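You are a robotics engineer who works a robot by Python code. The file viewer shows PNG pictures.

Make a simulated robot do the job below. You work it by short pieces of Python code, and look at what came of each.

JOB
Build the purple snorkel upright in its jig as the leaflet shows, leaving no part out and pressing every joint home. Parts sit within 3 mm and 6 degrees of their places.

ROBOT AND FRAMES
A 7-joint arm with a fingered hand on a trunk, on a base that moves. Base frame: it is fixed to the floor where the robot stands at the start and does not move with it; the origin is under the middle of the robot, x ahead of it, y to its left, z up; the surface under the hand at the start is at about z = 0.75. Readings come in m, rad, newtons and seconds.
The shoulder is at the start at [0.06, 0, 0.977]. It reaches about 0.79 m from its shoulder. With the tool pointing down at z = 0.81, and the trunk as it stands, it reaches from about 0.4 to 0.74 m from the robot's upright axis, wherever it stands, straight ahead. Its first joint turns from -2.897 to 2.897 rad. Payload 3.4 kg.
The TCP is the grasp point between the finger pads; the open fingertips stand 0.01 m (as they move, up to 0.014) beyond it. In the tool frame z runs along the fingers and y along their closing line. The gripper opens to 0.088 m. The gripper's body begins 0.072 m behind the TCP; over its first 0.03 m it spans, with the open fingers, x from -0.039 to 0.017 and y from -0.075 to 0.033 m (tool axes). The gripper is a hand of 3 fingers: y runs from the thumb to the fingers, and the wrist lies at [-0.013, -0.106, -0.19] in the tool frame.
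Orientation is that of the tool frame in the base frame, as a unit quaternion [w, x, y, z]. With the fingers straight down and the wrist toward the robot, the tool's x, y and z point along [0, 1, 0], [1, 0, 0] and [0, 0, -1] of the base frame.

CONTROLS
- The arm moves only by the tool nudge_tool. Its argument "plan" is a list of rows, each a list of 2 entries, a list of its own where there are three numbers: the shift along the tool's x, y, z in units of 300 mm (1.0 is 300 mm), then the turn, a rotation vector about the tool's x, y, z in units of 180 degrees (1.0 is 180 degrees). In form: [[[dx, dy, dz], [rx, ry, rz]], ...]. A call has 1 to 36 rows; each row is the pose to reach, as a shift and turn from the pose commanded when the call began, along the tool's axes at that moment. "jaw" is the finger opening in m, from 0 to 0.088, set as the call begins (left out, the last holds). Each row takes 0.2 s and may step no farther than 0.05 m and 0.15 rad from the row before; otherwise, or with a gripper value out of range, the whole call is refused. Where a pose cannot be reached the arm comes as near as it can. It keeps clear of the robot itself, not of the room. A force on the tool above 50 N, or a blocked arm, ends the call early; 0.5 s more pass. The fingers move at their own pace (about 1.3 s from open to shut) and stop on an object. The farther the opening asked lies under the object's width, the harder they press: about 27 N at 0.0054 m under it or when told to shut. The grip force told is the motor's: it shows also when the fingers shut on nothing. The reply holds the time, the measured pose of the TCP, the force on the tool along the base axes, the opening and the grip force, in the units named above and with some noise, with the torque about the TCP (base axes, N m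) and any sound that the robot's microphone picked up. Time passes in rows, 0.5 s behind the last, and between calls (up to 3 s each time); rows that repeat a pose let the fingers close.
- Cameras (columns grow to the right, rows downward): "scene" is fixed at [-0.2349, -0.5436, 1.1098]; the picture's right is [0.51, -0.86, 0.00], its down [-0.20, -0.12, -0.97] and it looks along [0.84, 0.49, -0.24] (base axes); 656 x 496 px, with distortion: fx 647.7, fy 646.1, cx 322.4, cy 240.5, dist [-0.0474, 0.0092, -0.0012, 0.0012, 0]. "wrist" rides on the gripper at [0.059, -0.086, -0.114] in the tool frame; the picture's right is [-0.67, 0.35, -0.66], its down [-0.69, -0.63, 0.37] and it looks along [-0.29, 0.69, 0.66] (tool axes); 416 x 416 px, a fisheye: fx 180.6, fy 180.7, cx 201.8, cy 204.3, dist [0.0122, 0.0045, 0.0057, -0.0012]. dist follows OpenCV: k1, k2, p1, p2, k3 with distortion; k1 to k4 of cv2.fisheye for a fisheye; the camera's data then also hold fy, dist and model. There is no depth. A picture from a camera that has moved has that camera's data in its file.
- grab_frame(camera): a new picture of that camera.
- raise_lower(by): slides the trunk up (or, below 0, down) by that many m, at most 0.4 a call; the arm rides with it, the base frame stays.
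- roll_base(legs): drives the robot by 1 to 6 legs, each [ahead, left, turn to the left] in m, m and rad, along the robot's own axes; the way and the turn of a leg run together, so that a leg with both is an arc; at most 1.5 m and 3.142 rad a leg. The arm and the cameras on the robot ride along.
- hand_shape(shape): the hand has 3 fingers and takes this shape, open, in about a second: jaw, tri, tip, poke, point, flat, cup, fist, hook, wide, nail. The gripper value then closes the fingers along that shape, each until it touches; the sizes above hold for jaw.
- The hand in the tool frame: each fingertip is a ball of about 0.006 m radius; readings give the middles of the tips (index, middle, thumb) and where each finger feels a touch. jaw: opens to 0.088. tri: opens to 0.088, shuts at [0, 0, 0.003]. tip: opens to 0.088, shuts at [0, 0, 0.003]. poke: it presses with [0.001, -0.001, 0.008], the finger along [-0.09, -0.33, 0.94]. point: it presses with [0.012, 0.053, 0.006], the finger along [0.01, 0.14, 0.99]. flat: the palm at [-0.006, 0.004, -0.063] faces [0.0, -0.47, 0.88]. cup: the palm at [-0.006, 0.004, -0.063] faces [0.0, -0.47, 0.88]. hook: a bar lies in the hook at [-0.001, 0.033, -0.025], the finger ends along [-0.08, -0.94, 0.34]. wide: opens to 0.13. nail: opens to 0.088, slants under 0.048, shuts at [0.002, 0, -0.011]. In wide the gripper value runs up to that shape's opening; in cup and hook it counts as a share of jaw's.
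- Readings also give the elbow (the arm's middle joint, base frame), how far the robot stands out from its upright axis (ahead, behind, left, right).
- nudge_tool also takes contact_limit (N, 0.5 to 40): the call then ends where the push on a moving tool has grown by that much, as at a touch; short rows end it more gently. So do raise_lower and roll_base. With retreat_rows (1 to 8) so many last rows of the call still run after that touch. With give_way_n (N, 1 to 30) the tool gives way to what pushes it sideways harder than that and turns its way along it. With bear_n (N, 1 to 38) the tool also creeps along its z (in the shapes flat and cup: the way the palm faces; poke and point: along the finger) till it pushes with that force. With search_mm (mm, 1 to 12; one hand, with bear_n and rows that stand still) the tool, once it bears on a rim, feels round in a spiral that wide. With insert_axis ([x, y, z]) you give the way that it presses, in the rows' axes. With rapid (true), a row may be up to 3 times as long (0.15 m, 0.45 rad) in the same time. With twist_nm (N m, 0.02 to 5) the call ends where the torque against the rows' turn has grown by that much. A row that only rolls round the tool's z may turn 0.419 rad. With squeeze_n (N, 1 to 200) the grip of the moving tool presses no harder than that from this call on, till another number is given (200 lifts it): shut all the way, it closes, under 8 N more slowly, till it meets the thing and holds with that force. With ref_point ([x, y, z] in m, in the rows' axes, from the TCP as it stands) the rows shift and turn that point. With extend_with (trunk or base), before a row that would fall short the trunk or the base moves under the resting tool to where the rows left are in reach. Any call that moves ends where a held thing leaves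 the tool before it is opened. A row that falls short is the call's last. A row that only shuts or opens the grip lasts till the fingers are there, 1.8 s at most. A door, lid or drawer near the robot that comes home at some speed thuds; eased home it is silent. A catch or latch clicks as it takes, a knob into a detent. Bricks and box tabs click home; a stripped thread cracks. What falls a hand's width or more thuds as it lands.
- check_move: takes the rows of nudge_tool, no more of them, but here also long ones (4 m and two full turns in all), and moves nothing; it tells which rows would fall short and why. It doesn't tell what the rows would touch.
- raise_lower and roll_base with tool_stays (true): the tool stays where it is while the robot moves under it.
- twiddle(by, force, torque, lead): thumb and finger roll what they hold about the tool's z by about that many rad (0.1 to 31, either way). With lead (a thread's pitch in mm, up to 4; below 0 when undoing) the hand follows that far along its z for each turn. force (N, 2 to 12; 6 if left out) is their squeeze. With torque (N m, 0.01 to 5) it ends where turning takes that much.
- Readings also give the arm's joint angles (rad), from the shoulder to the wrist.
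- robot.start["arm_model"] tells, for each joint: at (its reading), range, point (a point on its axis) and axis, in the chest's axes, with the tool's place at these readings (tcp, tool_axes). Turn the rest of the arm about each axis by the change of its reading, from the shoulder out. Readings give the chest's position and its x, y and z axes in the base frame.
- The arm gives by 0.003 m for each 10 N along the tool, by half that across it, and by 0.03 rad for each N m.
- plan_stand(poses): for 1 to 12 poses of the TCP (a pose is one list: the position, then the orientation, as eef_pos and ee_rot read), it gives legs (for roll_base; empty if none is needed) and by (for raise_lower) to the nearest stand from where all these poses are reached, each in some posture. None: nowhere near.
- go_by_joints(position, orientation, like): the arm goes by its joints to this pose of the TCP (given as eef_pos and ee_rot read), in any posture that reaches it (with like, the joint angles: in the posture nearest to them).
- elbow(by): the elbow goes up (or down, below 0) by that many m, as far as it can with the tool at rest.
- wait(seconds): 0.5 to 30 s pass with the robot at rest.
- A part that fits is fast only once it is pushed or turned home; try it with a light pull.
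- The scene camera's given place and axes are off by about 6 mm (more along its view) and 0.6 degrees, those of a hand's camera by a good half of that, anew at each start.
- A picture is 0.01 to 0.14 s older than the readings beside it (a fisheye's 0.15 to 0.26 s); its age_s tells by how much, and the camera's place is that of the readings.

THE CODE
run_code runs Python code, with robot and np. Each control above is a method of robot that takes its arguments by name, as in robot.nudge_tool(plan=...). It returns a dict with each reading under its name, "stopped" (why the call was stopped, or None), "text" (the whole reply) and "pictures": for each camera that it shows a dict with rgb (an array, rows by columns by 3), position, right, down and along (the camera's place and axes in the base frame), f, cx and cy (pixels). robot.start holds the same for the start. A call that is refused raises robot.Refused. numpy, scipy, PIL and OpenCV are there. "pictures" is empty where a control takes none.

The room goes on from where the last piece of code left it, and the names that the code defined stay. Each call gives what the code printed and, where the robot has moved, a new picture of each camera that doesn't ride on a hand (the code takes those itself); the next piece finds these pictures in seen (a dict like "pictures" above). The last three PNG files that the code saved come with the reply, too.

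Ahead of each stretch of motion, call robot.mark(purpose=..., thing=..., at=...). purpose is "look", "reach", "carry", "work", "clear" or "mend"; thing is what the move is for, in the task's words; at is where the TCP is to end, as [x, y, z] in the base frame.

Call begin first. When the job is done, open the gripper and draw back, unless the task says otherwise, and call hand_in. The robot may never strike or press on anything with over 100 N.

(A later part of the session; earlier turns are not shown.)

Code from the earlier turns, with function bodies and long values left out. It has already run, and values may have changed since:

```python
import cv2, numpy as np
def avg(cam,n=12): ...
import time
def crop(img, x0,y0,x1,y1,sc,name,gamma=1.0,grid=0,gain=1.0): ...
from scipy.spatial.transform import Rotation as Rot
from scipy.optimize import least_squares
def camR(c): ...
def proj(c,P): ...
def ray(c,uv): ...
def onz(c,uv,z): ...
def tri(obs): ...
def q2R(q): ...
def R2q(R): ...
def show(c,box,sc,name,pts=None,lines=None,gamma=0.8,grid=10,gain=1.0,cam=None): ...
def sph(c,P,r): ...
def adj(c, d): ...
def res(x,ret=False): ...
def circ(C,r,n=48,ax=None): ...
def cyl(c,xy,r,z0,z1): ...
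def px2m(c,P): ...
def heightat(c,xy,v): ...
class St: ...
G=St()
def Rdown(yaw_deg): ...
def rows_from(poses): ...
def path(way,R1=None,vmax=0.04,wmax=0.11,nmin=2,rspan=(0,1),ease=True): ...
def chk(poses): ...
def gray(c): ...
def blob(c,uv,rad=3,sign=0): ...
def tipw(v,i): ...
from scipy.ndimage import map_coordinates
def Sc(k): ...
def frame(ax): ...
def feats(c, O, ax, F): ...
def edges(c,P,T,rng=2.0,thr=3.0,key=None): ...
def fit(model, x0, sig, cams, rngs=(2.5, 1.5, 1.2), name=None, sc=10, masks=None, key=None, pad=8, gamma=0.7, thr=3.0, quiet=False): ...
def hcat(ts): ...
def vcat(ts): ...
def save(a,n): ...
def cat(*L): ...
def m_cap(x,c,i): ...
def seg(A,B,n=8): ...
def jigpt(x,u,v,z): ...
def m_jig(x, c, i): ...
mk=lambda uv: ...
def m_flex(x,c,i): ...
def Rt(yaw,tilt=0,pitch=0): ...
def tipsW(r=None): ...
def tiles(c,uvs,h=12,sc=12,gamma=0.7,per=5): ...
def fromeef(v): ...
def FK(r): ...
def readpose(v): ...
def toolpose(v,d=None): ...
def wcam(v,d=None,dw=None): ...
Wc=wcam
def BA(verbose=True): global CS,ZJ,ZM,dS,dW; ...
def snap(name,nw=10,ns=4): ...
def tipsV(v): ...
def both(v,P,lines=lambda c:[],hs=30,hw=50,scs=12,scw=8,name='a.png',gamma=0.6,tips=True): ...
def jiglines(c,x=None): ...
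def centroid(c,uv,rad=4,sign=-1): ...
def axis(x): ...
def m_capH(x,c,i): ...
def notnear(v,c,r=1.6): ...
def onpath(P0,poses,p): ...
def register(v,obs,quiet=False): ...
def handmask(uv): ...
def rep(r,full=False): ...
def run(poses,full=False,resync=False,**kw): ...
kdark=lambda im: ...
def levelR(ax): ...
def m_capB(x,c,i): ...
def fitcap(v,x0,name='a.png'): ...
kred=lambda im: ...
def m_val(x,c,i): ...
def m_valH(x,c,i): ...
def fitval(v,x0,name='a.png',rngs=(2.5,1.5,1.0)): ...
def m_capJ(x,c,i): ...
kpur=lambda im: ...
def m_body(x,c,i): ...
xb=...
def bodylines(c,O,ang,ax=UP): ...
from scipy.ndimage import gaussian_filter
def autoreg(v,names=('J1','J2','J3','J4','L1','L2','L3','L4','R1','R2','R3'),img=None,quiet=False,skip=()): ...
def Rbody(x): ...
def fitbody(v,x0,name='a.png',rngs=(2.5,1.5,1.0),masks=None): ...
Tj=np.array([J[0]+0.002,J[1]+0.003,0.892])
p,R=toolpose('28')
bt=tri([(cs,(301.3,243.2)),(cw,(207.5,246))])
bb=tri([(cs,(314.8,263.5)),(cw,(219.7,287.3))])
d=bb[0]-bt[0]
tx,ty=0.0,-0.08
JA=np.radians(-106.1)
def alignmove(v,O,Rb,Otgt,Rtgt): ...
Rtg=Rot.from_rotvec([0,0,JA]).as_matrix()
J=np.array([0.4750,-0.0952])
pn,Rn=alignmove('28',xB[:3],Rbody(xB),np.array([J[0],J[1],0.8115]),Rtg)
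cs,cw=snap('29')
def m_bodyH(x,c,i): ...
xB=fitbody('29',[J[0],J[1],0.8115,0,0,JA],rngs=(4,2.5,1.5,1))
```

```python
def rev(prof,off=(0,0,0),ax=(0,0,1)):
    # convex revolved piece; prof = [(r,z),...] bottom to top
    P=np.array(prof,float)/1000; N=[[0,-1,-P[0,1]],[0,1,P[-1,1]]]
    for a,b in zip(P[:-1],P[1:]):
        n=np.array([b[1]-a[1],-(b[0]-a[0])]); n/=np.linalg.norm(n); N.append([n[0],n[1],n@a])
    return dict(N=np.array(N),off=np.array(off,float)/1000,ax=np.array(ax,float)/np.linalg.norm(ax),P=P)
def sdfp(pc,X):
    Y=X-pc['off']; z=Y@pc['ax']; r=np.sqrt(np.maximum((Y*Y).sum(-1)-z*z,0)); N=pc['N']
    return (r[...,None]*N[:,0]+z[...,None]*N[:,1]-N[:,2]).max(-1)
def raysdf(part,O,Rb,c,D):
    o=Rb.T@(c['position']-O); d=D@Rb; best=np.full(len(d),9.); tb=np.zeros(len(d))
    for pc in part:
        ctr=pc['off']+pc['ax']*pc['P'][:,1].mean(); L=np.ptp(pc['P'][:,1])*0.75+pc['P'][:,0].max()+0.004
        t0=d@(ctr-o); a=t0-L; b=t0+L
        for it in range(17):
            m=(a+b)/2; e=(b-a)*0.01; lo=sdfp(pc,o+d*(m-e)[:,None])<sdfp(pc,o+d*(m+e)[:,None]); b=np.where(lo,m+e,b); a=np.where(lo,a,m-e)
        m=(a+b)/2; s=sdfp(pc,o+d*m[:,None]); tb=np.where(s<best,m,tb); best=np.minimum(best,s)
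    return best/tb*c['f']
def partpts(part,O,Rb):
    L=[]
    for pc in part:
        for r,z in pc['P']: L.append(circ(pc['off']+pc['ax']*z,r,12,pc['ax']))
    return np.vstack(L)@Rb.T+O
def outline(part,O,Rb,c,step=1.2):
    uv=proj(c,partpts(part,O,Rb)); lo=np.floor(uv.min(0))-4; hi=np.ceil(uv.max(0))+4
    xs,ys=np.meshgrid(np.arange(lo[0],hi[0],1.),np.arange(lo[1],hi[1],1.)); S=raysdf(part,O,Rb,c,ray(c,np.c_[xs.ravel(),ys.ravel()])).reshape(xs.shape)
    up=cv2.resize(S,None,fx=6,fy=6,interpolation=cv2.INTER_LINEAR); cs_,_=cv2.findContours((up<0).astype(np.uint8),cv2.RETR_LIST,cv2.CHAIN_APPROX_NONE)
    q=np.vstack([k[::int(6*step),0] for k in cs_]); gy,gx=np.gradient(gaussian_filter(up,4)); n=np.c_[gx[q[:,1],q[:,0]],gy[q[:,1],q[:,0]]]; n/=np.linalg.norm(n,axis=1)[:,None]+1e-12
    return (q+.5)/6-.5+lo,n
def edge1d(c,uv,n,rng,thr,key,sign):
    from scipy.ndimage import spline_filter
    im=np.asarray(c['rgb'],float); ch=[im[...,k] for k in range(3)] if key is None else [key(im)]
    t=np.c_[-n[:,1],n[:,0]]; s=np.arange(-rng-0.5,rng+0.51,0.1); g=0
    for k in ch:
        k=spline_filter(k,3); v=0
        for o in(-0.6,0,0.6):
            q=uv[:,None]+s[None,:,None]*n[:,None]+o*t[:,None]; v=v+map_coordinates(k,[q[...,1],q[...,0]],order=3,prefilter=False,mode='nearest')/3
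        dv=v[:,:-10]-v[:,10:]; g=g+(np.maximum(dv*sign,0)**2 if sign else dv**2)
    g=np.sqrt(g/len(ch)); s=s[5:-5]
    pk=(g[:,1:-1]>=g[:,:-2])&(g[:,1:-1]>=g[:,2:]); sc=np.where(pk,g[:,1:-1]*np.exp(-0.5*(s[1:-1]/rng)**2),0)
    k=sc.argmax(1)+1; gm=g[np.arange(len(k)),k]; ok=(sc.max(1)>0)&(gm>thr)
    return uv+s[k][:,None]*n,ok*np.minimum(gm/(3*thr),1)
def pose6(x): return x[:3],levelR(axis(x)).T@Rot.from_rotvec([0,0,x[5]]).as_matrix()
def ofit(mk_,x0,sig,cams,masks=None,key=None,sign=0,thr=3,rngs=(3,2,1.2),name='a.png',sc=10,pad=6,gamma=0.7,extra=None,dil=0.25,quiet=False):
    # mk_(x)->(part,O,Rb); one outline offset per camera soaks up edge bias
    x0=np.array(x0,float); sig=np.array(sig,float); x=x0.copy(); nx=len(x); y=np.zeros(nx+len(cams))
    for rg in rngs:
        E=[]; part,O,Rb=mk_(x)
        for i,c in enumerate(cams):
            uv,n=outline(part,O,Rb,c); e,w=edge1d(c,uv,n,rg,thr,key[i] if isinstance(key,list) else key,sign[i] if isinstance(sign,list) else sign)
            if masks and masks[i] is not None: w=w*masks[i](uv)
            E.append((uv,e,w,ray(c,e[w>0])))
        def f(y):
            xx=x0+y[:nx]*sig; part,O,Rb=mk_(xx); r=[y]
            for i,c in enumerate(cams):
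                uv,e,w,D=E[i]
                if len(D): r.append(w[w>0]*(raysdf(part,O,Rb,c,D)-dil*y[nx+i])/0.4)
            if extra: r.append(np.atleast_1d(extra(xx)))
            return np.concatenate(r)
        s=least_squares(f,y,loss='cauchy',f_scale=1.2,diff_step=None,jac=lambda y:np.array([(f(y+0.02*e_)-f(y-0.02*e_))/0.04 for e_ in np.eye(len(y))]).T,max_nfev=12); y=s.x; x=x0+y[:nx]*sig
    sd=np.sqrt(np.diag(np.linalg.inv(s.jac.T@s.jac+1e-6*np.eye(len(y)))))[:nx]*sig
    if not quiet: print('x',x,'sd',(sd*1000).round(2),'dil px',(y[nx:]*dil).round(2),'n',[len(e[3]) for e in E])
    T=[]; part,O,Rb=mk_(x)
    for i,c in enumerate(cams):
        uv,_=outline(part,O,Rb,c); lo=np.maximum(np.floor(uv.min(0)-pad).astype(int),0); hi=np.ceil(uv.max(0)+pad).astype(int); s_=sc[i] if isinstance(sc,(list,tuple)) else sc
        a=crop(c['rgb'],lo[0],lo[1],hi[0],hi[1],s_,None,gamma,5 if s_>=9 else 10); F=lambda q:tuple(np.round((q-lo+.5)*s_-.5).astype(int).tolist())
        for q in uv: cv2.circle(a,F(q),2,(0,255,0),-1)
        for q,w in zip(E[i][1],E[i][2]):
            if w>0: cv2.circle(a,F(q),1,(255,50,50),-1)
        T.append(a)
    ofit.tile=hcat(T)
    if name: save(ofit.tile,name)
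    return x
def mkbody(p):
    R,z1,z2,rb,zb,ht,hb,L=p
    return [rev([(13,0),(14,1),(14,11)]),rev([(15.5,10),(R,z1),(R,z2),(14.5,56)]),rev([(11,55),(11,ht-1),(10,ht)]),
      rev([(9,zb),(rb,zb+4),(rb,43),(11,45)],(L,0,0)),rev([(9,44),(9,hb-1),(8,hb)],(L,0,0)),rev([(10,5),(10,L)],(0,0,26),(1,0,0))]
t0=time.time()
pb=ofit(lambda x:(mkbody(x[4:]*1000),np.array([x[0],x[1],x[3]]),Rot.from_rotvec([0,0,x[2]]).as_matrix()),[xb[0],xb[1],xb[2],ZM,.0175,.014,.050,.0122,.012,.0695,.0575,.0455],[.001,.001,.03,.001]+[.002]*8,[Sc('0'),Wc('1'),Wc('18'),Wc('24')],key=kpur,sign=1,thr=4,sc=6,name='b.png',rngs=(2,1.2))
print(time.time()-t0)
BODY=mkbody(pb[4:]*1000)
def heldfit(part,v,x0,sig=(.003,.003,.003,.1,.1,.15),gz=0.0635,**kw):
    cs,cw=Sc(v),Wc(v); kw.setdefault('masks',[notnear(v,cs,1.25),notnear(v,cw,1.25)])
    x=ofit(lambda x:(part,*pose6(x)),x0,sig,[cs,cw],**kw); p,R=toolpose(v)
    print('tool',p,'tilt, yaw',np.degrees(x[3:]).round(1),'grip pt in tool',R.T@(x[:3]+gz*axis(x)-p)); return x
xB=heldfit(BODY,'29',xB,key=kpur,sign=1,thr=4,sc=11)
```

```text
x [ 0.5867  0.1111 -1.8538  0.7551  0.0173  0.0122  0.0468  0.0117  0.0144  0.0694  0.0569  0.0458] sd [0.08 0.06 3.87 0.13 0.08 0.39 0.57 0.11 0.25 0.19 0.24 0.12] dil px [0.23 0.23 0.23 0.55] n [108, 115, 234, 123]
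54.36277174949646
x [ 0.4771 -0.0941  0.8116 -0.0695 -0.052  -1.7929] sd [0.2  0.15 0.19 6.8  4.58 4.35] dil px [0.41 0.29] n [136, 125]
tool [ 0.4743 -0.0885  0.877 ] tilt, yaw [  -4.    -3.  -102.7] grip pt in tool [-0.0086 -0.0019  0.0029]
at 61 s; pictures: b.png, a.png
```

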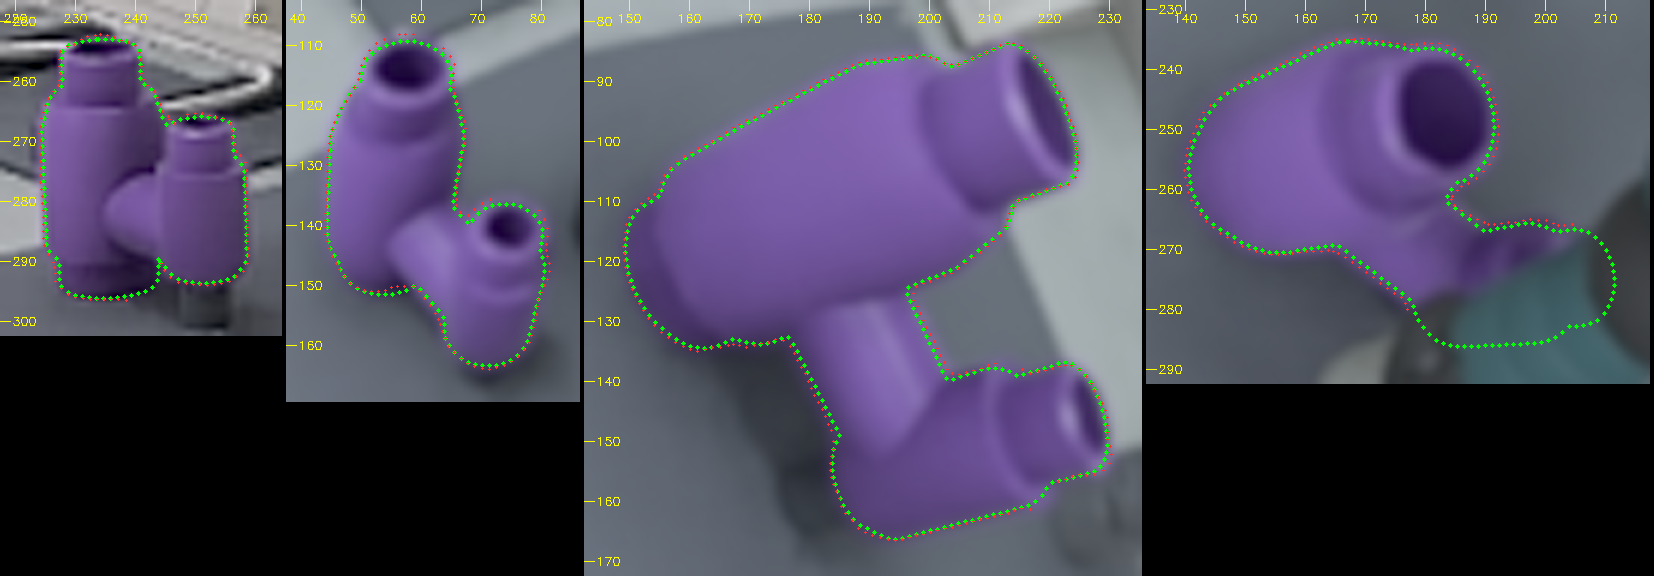

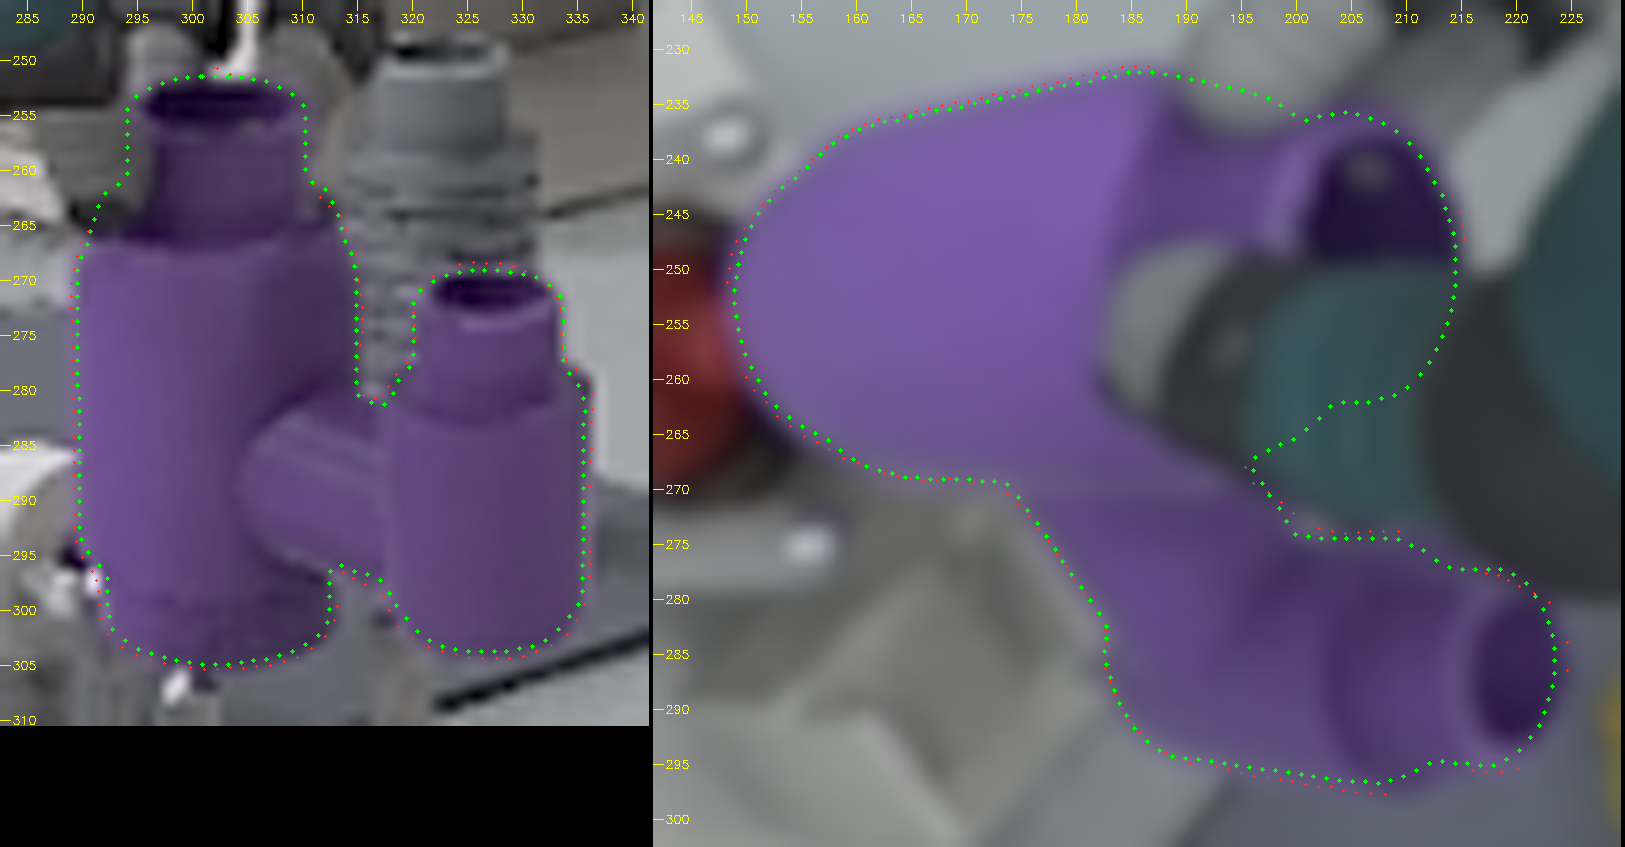

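```python
J=np.array([0.4752,-0.0953])
pn,Rn=alignmove('29',*pose6(xB),np.array([J[0],J[1],0.806]),Rtg); print(pn-G.p)
robot.mark(purpose='carry',thing='purple body',at=(pn+[0,0,-0.036]).tolist())
r=run(path([pn+[0,0,0.003],pn],Rn,vmax=0.005,wmax=0.06,rspan=(0,0.75)))
cs,cw=snap('30'); autoreg('30')
xB=heldfit(BODY,'30',[J[0],J[1],0.806,0,0,JA],key=kpur,sign=1,thr=4,sc=9)
```

```text
[ 0.0031  0.0021 -0.0059]
t 62.2 | pos [0.477, -0.0875, 0.8713] err mm [-3.1  1.5  1. ] rot err deg [ 0.16 -0.18 -0.24]
   ft_force: [0.2, 0.4, -0.8] | moment: [0.0, -0.02, 0.01] | gripper_width: 0.0158 | grasp_force: 7.9 | fingertips: [[0.0047, 0.0076, 0.0018], [-0.0091, 0.0132, 0.003], [0.0011, -0.0145, 0.0022]] | touch: [[0.0021, 0.0058, 0.0042], [-0.0086, 0.0099, 0.0027], [-0.001, -0.0112, 0.0019]] | joint angles: [0.253, -0.007, 0.038, 2.026, -0.009, 0.497, -0.225]
reg 30 d mm [0.4 0.8 0.7] deg [-0.24  0.05  0.08] {'J1': (-0.4, -0.1), 'J2': (-0.2, 0.1), 'J4': (0.2, -0.1), 'L1': (0.0, 0.0), 'L3': (-0.4, 0.3), 'L4': (0.8, -0.1), 'R1': (0.4, -0.0)}
x [ 0.4747 -0.0947  0.8065  0.0067  0.0011 -1.8936] sd [0.19 0.19 0.24 6.44 5.36 4.74] dil px [0.2  0.27] n [115, 130]
tool [ 0.4778 -0.0864  0.8715] tilt, yaw [   0.4    0.1 -108.5] grip pt in tool [-0.0081 -0.0023  0.0027]
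at 62 s; pictures: scene, a.png
```

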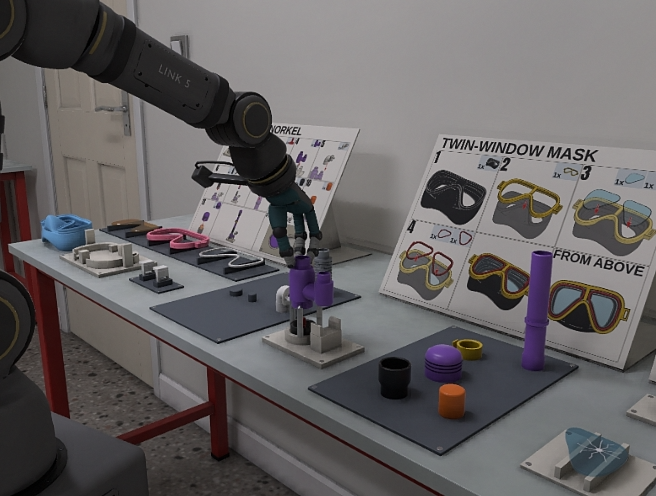

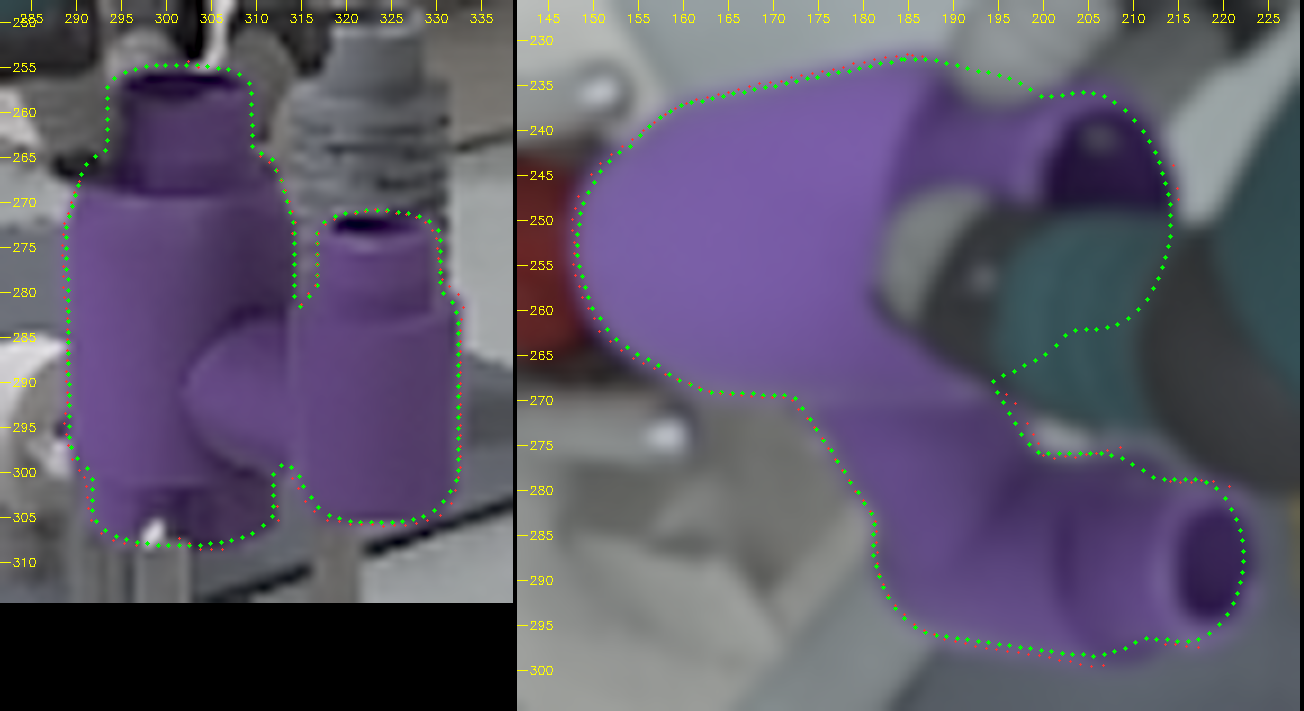

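```python
pn,Rn=alignmove('30',*pose6(xB),np.array([J[0],J[1],0.804]),Rtg); print(pn-G.p)
robot.mark(purpose='carry',thing='purple body',at=(pn+[0,0,-0.035]).tolist())
ps=[(pn+[0,0,-dz],Rn) for dz in np.r_[0,np.linspace(0.003,0.036,10)]]
r=run(ps,contact_limit=4)
cs,cw=snap('31'); autoreg('31')
xB=heldfit(BODY,'31',[J[0],J[1],0.8065+toolpose('31')[0][2]-0.8715,0,0,JA],key=kpur,sign=1,thr=4,sc=9,pad=12)
```

```text
[-0.0003 -0.0005 -0.0025]
t 65.4 | pos [0.479, -0.0875, 0.8354] err mm [-0.9  2.1  0. ] rot err deg [-0.1  -0.02 -0.02]
   ft_force: [-0.9, 0.3, 2.4] | moment: [0.04, -0.05, 0.01] | gripper_width: 0.0131 | grasp_force: 10.3 | fingertips: [[0.0047, 0.007, 0.0027], [-0.0091, 0.0132, 0.003], [-0.0001, -0.0142, 0.0028]] | touch: [[0.0044, 0.007, 0.0097], [-0.0088, 0.0103, 0.0035], [-0.0012, -0.0112, 0.0028]] | joint angles: [0.26, 0.047, 0.028, 2.089, 0.079, 0.379, -0.356] | stopped in row 11: the force on the tool changed by as much as was asked; the commanded pose now lies on the row's line, as far along as the tool got
reg 31 d mm [-0.6  0.2  0.6] deg [-0.01 -0.01 -0.03] {'J1': (-0.2, -0.2), 'J2': (-0.1, 0.1), 'J4': (0.2, -0.1), 'L1': (0.1, 0.1), 'R1': (0.0, 0.1)}
x [ 0.4753 -0.0955  0.7716 -0.0111 -0.0119 -1.8297] sd [0.29 0.26 0.33 8.43 6.91 5.94] dil px [0.17 0.21] n [96, 130]
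tool [ 0.4773 -0.0869  0.8353] tilt, yaw [  -0.6   -0.7 -104.8] grip pt in tool [-0.0092 -0.0028  0.0016]
at 65 s; pictures: scene, a.png
```

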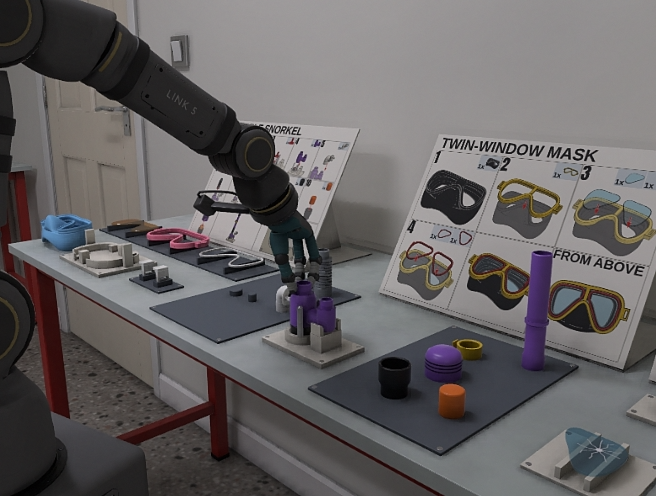

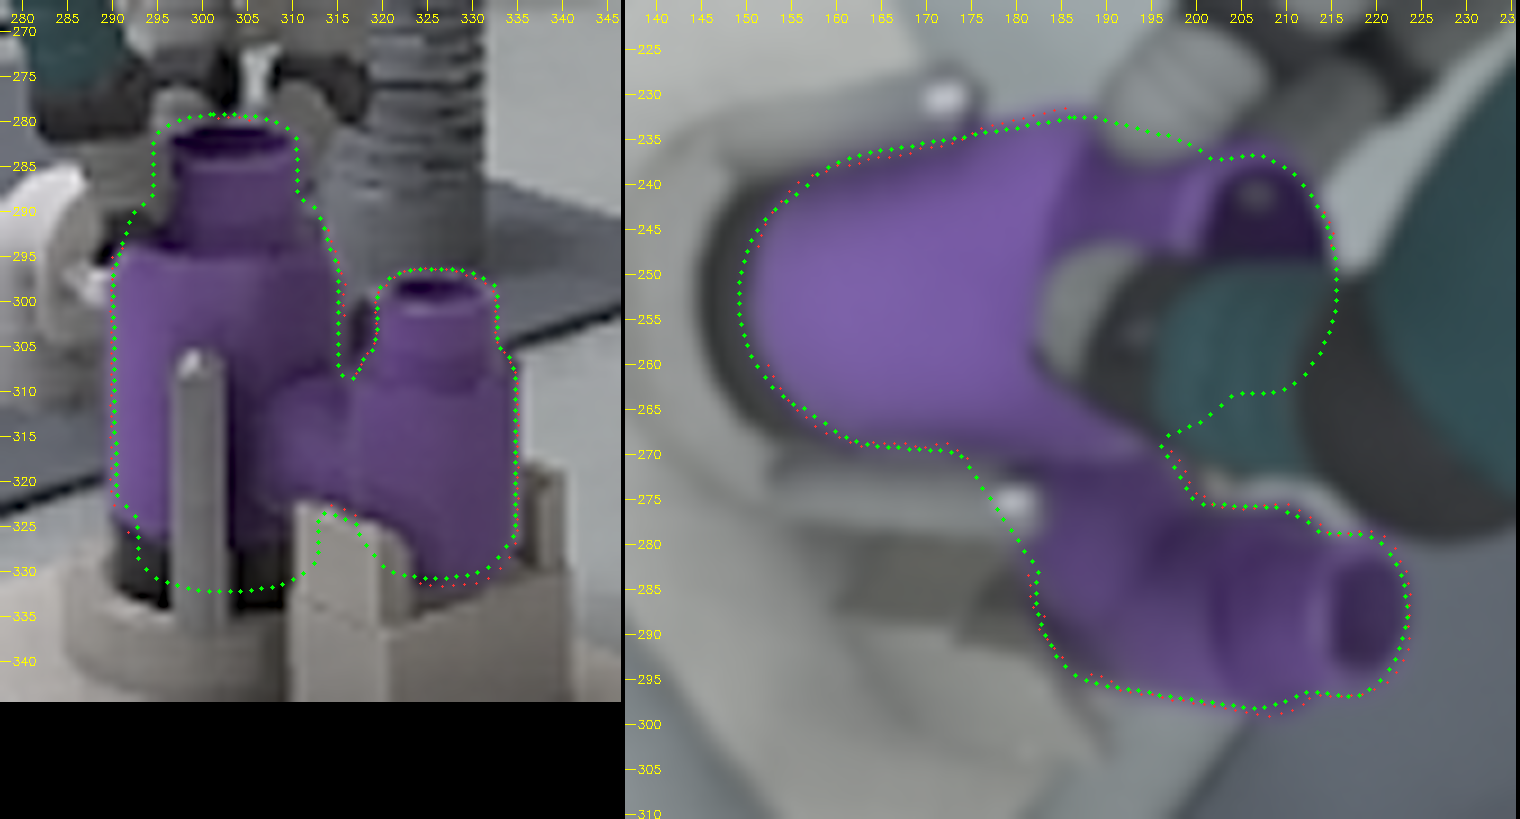

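```python
p0_=G.p.copy()
robot.mark(purpose='work',thing='purple body',at=(p0_+[0,0,-0.003]).tolist())
ps=[(p0_+[0,0,-dz],G.R) for dz in np.linspace(0.0012,0.012,10)]
r=run(ps,contact_limit=17,squeeze_n=18,full=True)
cs,cw=snap('32'); autoreg('32')
xB2=heldfit(BODY,'32',xB-[0,0,0.001,0,0,0],key=kpur,sign=1,thr=4,sc=9,pad=12)
```

```text
t: 68.0
eef_pos: [0.4799, -0.0865, 0.8327]
ee_rot: [0.044, 0.701, 0.71, -0.058]
ft_force: [0.3, 2.2, 3.1]
moment: [-0.03, -0.03, -0.01]
gripper_width: 0.0098
grasp_force: 18.2
shape: jaw
fingertips: [[0.004, 0.0009, 0.0004], [-0.0096, 0.011, 0.0029], [0.0051, -0.0064, -0.0002]]
touch: [-, [-0.009, 0.0077, 0.0049], -]
joint angles: [0.253, 0.051, 0.028, 2.098, 0.068, 0.356, -0.34]
elbow: [0.106, -0.0129, 1.1657]
joints allow a turn about the tool's z of: [0.0, 0.0]
trunk travel left (down, up): [-0.38, 0.21]
robot x, y, heading: [-0.0003, 0.0029, 0.004]
stands out: [0.525, 0.245, 0.241, 0.236]
chest position: [0.0007, 0.0013, 0.907]
chest axes: [[1.0, -0.0001, 0.0005], [0.0001, 1.0, -0.0007], [-0.0005, 0.0007, 1.0]]
heard: snap
stopped in row 10: the force on the tool changed by as much as was asked; the commanded pose now lies on the row's line, as far along as the tool got
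reg 32 d mm [-0.2  0.6  0.3] deg [-0.02  0.03 -0.02] {'J1': (-0.2, -0.1), 'J2': (-0.2, 0.1), 'J4': (0.1, 0.1), 'L1': (0.0, -0.1), 'R1': (0.3, -0.0)}
x [ 0.4753 -0.0959  0.7701 -0.0067 -0.0053 -1.8419] sd [0.31 0.29 0.34 8.05 7.85 6.22] dil px [0.25 0.12] n [97, 122]
tool [ 0.4793 -0.0851  0.8327] tilt, yaw [  -0.4   -0.3 -105.5] grip pt in tool [-0.0112 -0.0045  0.0009]
at 68 s; pictures: scene, a.png
```

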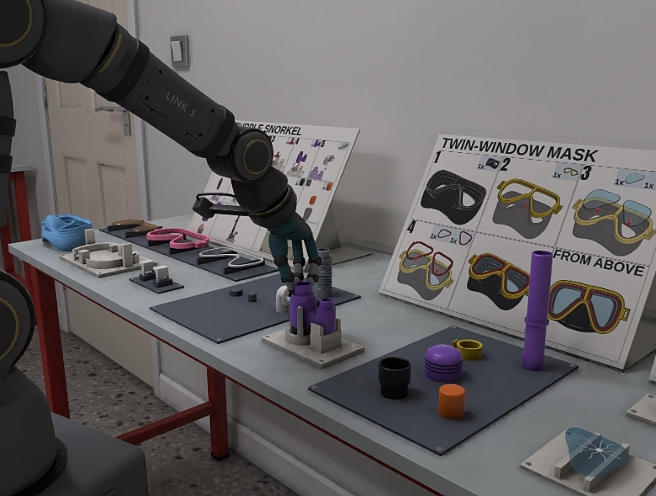

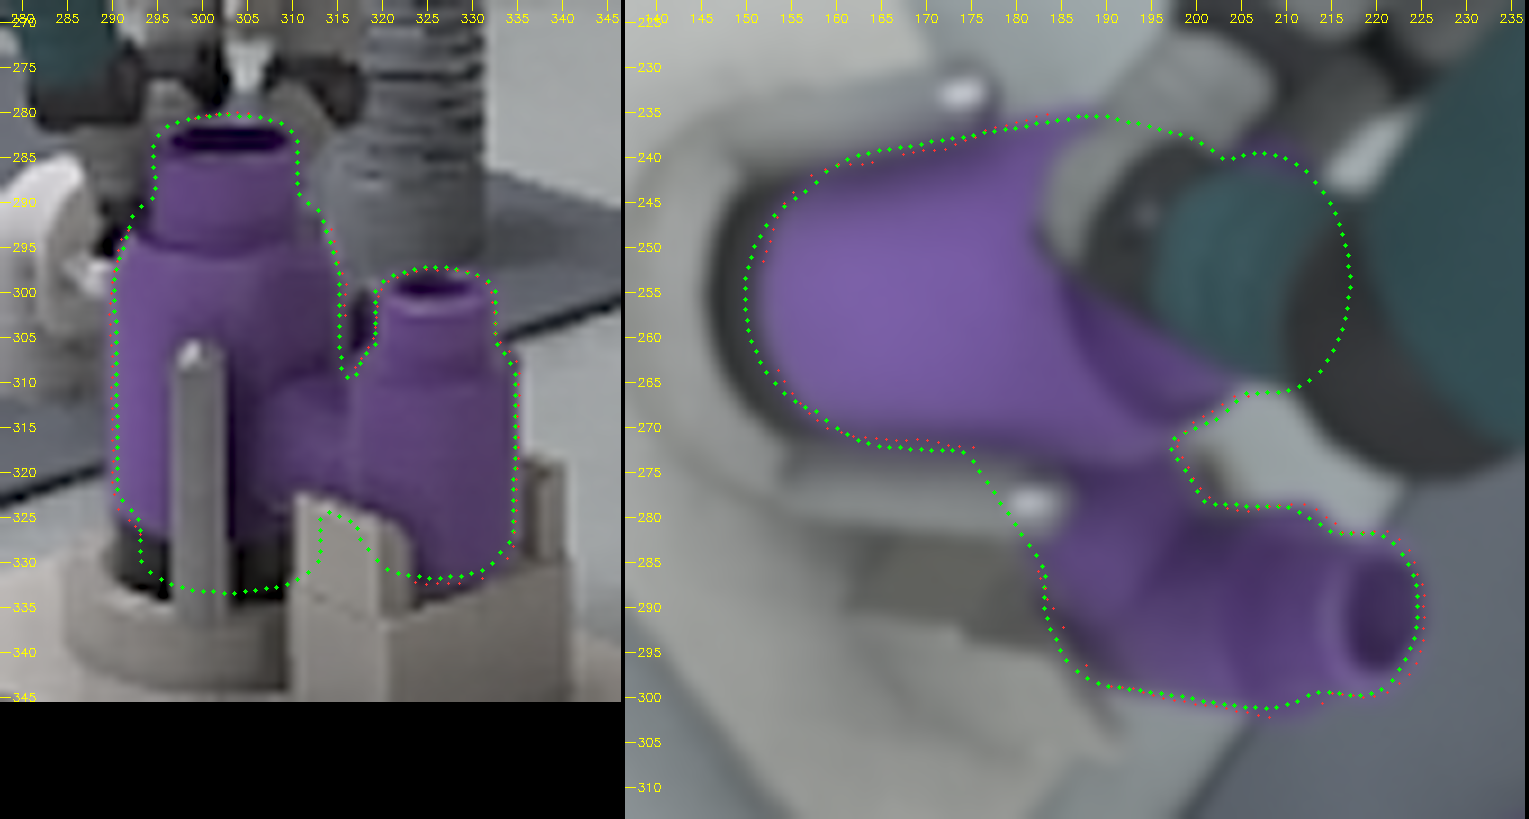

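```python
P=np.array([0.566,-0.01,0.785]); T=[]
for c,h,sc in[(Sc('0'),22,13),(Wc('1'),26,11),(Wc('5'),36,8),(Wc('2'),36,8),(Wc('28'),36,8),(Wc('21'),36,8)]:
    u=proj(c,P)[0]; T.append(show(c,(u[0]-h,u[1]-h,u[0]+h,u[1]+h),sc,None,gamma=1.0,gain=1.15,grid=5))
save(vcat([hcat(T[:3]),hcat(T[3:])]),'a.png')
show(Wc('28'),(0,0,416,416),3,'b.png',gamma=0.7,grid=20)
```

```text
at 68 s; pictures: a.png, b.png
```

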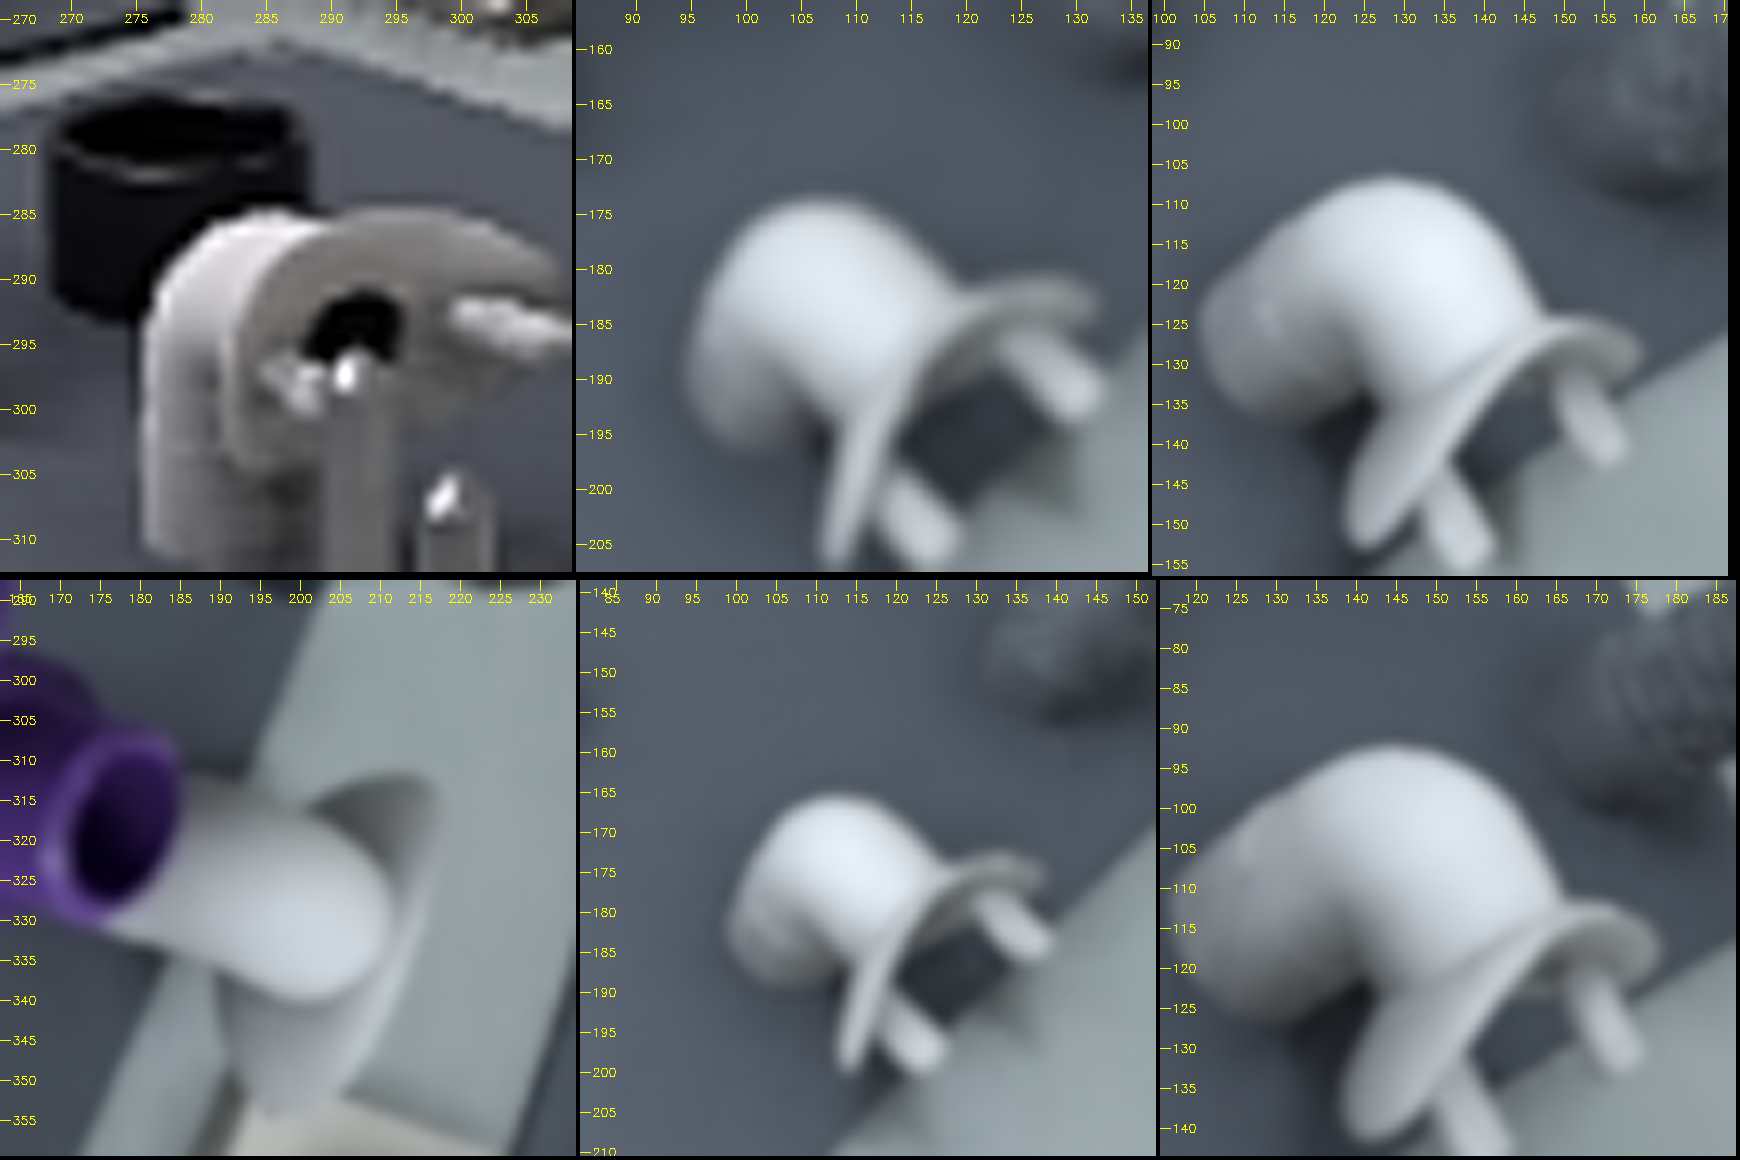

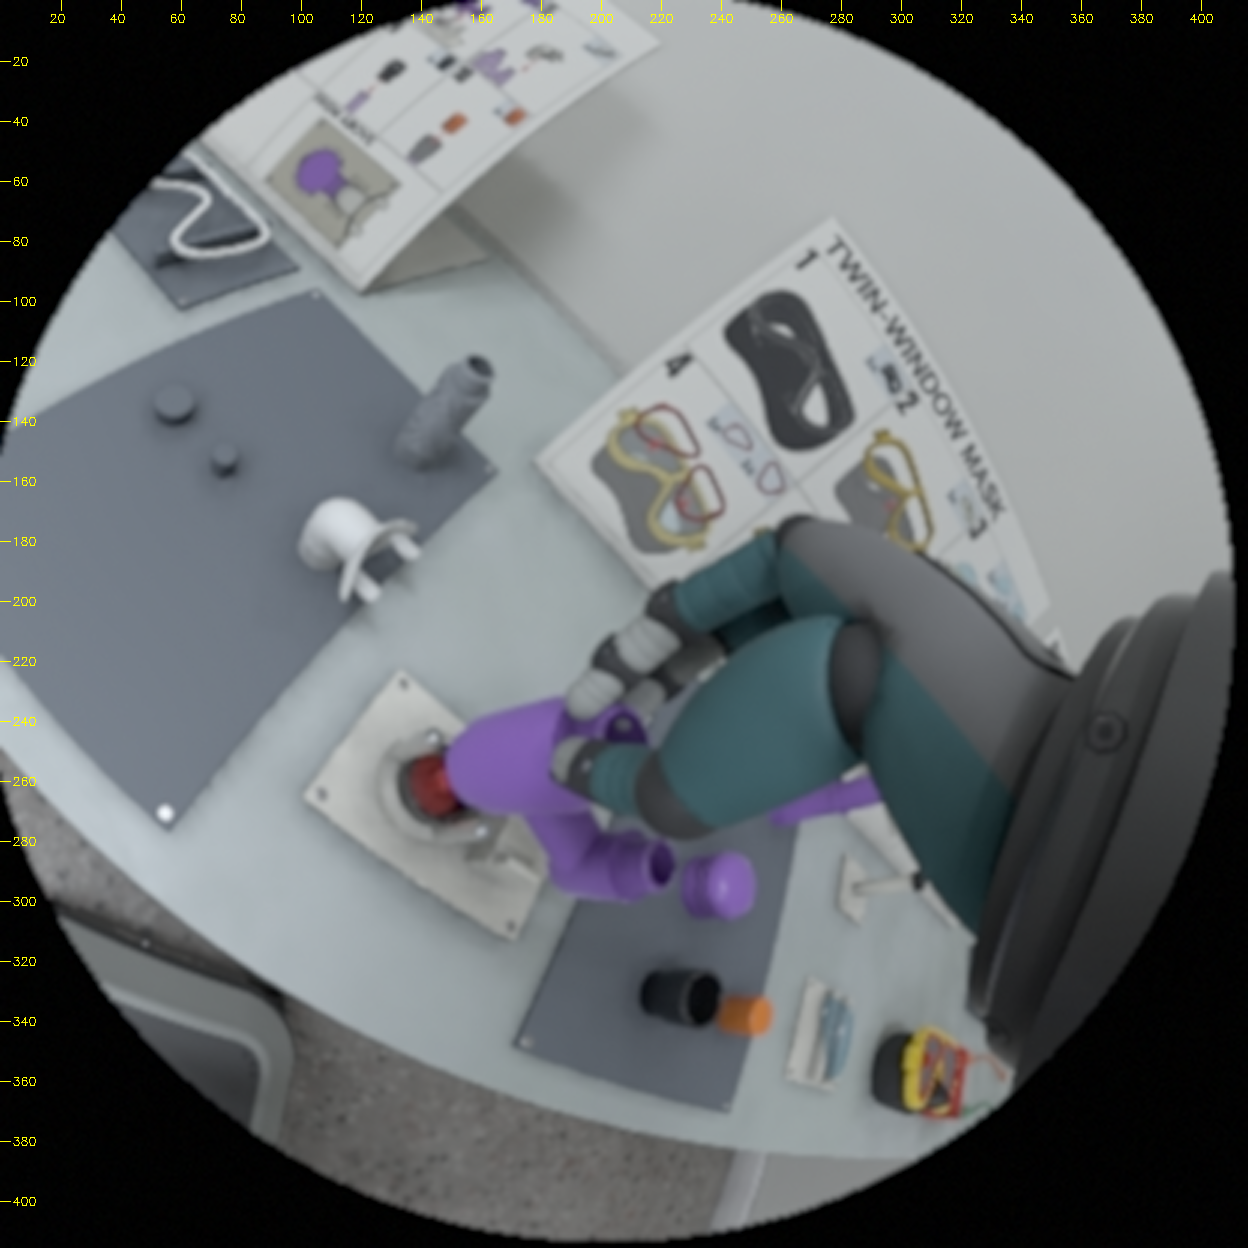

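```python
from scipy.spatial import ConvexHull
autoreg('21')
c1,c5,c21,c2=Wc('1'),Wc('5'),Wc('21'),Wc('2')
A=tri([(c1,(108.3,207)),(c5,(124.5,152.5)),(c21,(141.5,141)),(c2,(199,354))]);B=tri([(c1,(131.5,183)),(c5,(159,129)),(c21,(177.5,117.5)),(Sc('0'),(307.5,291))])
L1=tri([(c1,(116.8,205.5)),(c5,(138,154))]);L2=tri([(c1,(130.3,191.8)),(c5,(155.8,141.3)),(c21,(173.3,131.3)),(Sc('0'),(307,293.8))])
print(A,B,L1,L2,sep='\n'); print(onz(Sc('0'),(283.3,309.3),ZM),onz(c5,(112,127.5),ZM))
def hull(pts):
    P=np.array(pts,float)/1000; H=ConvexHull(P); E=np.unique(H.equations.round(7),axis=0); ctr=P.mean(0)
    return dict(H=E,pts=P[H.vertices],off=ctr,rad=np.linalg.norm(P-ctr,axis=1).max())
def caps(a,b,r):
    a=np.array(a,float)/1000;b=np.array(b,float)/1000; r=r/1000
    return dict(C=(a,b,r),off=(a+b)/2,rad=np.linalg.norm(b-a)/2+r,pts=np.vstack([q+r*np.vstack([np.eye(3),-np.eye(3)])*1.2 for q in(a,b)]))
def sdfp(pc,X):
    if 'H' in pc: return (X@pc['H'][:,:3].T+pc['H'][:,3]).max(-1)
    if 'C' in pc:
        a,b,r=pc['C']; d=b-a; t=np.clip((X-a)@d/(d@d+1e-12),0,1); return np.linalg.norm(X-a-t[:,None]*d,axis=1)-r
    Y=X-pc['off']; z=Y@pc['ax']; r=np.sqrt(np.maximum((Y*Y).sum(-1)-z*z,0)); N=pc['N']
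    return (r[...,None]*N[:,0]+z[...,None]*N[:,1]-N[:,2]).max(-1)
def raysdf(part,O,Rb,c,D):
    o=Rb.T@(c['position']-O); d=D@Rb; best=np.full(len(d),9.); tb=np.ones(len(d))
    for pc in part:
        if 'P' in pc: ctr=pc['off']+pc['ax']*(pc['P'][0,1]+pc['P'][-1,1])/2; L=np.hypot(np.ptp(pc['P'][:,1])/2,pc['P'][:,0].max())+0.003
        else: ctr=pc['off']; L=pc['rad']+0.003
        t0=d@(ctr-o); near=np.linalg.norm(o+d*t0[:,None]-ctr,axis=1)-L<np.minimum(best,0.02)
        if not near.any(): continue
        dd=d[near]; a=t0[near]-L; b=t0[near]+L
        for it in range(12):
            m=(a+b)/2; e=(b-a)*0.01; s=sdfp(pc,o+np.vstack([dd*(m-e)[:,None],dd*(m+e)[:,None]])); lo=s[:len(m)]<s[len(m):]; b=np.where(lo,m+e,b); a=np.where(lo,a,m-e)
        m=(a+b)/2; s=sdfp(pc,o+dd*m[:,None]); tb[near]=np.where(s<best[near],m,tb[near]); best[near]=np.minimum(best[near],s)
    return np.minimum(best/tb*c['f'],30)
def partpts(part,O,Rb):
    L=[]
    for pc in part:
        if 'P' in pc:
            for r,z in pc['P']: L.append(circ(pc['off']+pc['ax']*z,r,12,pc['ax']))
        else: L.append(pc['pts'])
    return np.vstack(L)@Rb.T+O
def mkmouth(p):
    rs,rt,Rb,zc,u0,k,a,b,lv,l1=p
    P=[rev([(rs,0),(rs,14)])]
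    pts=[(0,0,14),(0,0,zc-Rb)]+[(Rb-Rb*np.cos(t),0,zc-Rb+Rb*np.sin(t)) for t in np.radians([22.5,45,67.5])]
    pts[0]=(0,0,rt+0.5)
    P+=[caps(q,w,rt) for q,w in zip(pts[:-1],pts[1:])]
    P.append(rev([(rt,Rb*0.6),(rt,u0+1)],(0,0,zc),(1,0,0)))
    th=np.radians([-90,-65,-40,-14,14,40,65,90])
    for t0,t1 in zip(th[:-1],th[1:]):
        q=[]
        for t in np.linspace(t0,t1,3):
            v=a*np.sin(t);h=b*np.cos(t)+0.01
            q+=[(u0+k*(v/a)**2+s,v,zc+e*h) for s in(0,2.6) for e in(-1,1)]
        P.append(hull(q))
    P+=[caps((u0+k*(lv/a)**2+3,s*lv+e,zc),(l1,s*lv+e,zc),2.2) for s in(-1,1) for e in(-1.2,1.2)]
    return P
```

```text
reg 21 d mm [-0.   0.2  1.9] deg [-0.03  0.03  0.03] {'J1': (-0.0, -0.1), 'J2': (-0.0, 0.2), 'J4': (-0.0, -0.2), 'L1': (0.1, 0.1), 'R1': (0.1, 0.0)}
(array([ 0.5296, -0.0225,  0.7848]), [array([-0.4, -0.1]), array([ 1.2, -0.2]), array([1.5, 0.1]), array([-1.7,  0.5])])
(array([ 0.5838, -0.0363,  0.7879]), [array([-0.3, -0.7]), array([-0.6,  0.3]), array([-1.3,  1.6]), array([ 0.6, -1.3])])
(array([ 0.5366, -0.0328,  0.7881]), [array([0. , 0.1]), array([-0. , -0.2])])
(array([ 0.5697, -0.0425,  0.786 ]), [array([ 0.4, -0. ]), array([-0.2, -0.3]), array([0.3, 0.1]), array([-0.3,  0.2])])
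[[ 0.5658 -0.0008  0.7544]] [[ 0.5632 -0.0001  0.7544]]
at 68 s; pictures: none, as the robot has not moved
```

```python
kwh=lambda im:im.mean(2)
t0=time.time()
cams=[Sc('0'),c1,c5,c21,c2]
pm=ofit(lambda x:(mkmouth(np.r_[x[3:]*1000]),np.array([x[0],x[1],ZM]),Rot.from_rotvec([0,0,x[2]]).as_matrix()),[0.5645,0.0,np.radians(-106),.0118,.011,.015,.032,.020,.009,.028,.0135,.017,.038],[.003,.003,.1]+[.002]*10,cams,key=kwh,sign=1,thr=4,sc=7,name='a.png',rngs=(3,2,1.2),
  masks=[lambda uv:~((uv[:,0]>288)&(uv[:,1]>296)),None,None,None,lambda uv:(uv[:,0]>186)&(uv[:,1]<351)])
print(time.time()-t0,np.degrees(pm[2]))
MOUTH=mkmouth(pm[3:]*1000)
```

```text
x [ 0.5652 -0.0016 -1.8468  0.0124  0.0118  0.0084  0.031   0.018   0.0099  0.0274  0.0139  0.0158  0.0372] sd [0.12 0.09 3.7  0.12 0.11 0.35 0.14 0.18 0.31 0.26 0.22 0.1  0.16] dil px [-0.02  0.1   0.09  0.04  0.15] n [54, 103, 156, 167, 35]
105.03963017463684 -105.81392645031984
at 68 s; pictures: none, as the robot has not moved
```

```python
save(ofit.tile,'m.png')
```

```text
at 68 s; pictures: none, as the robot has not moved
```

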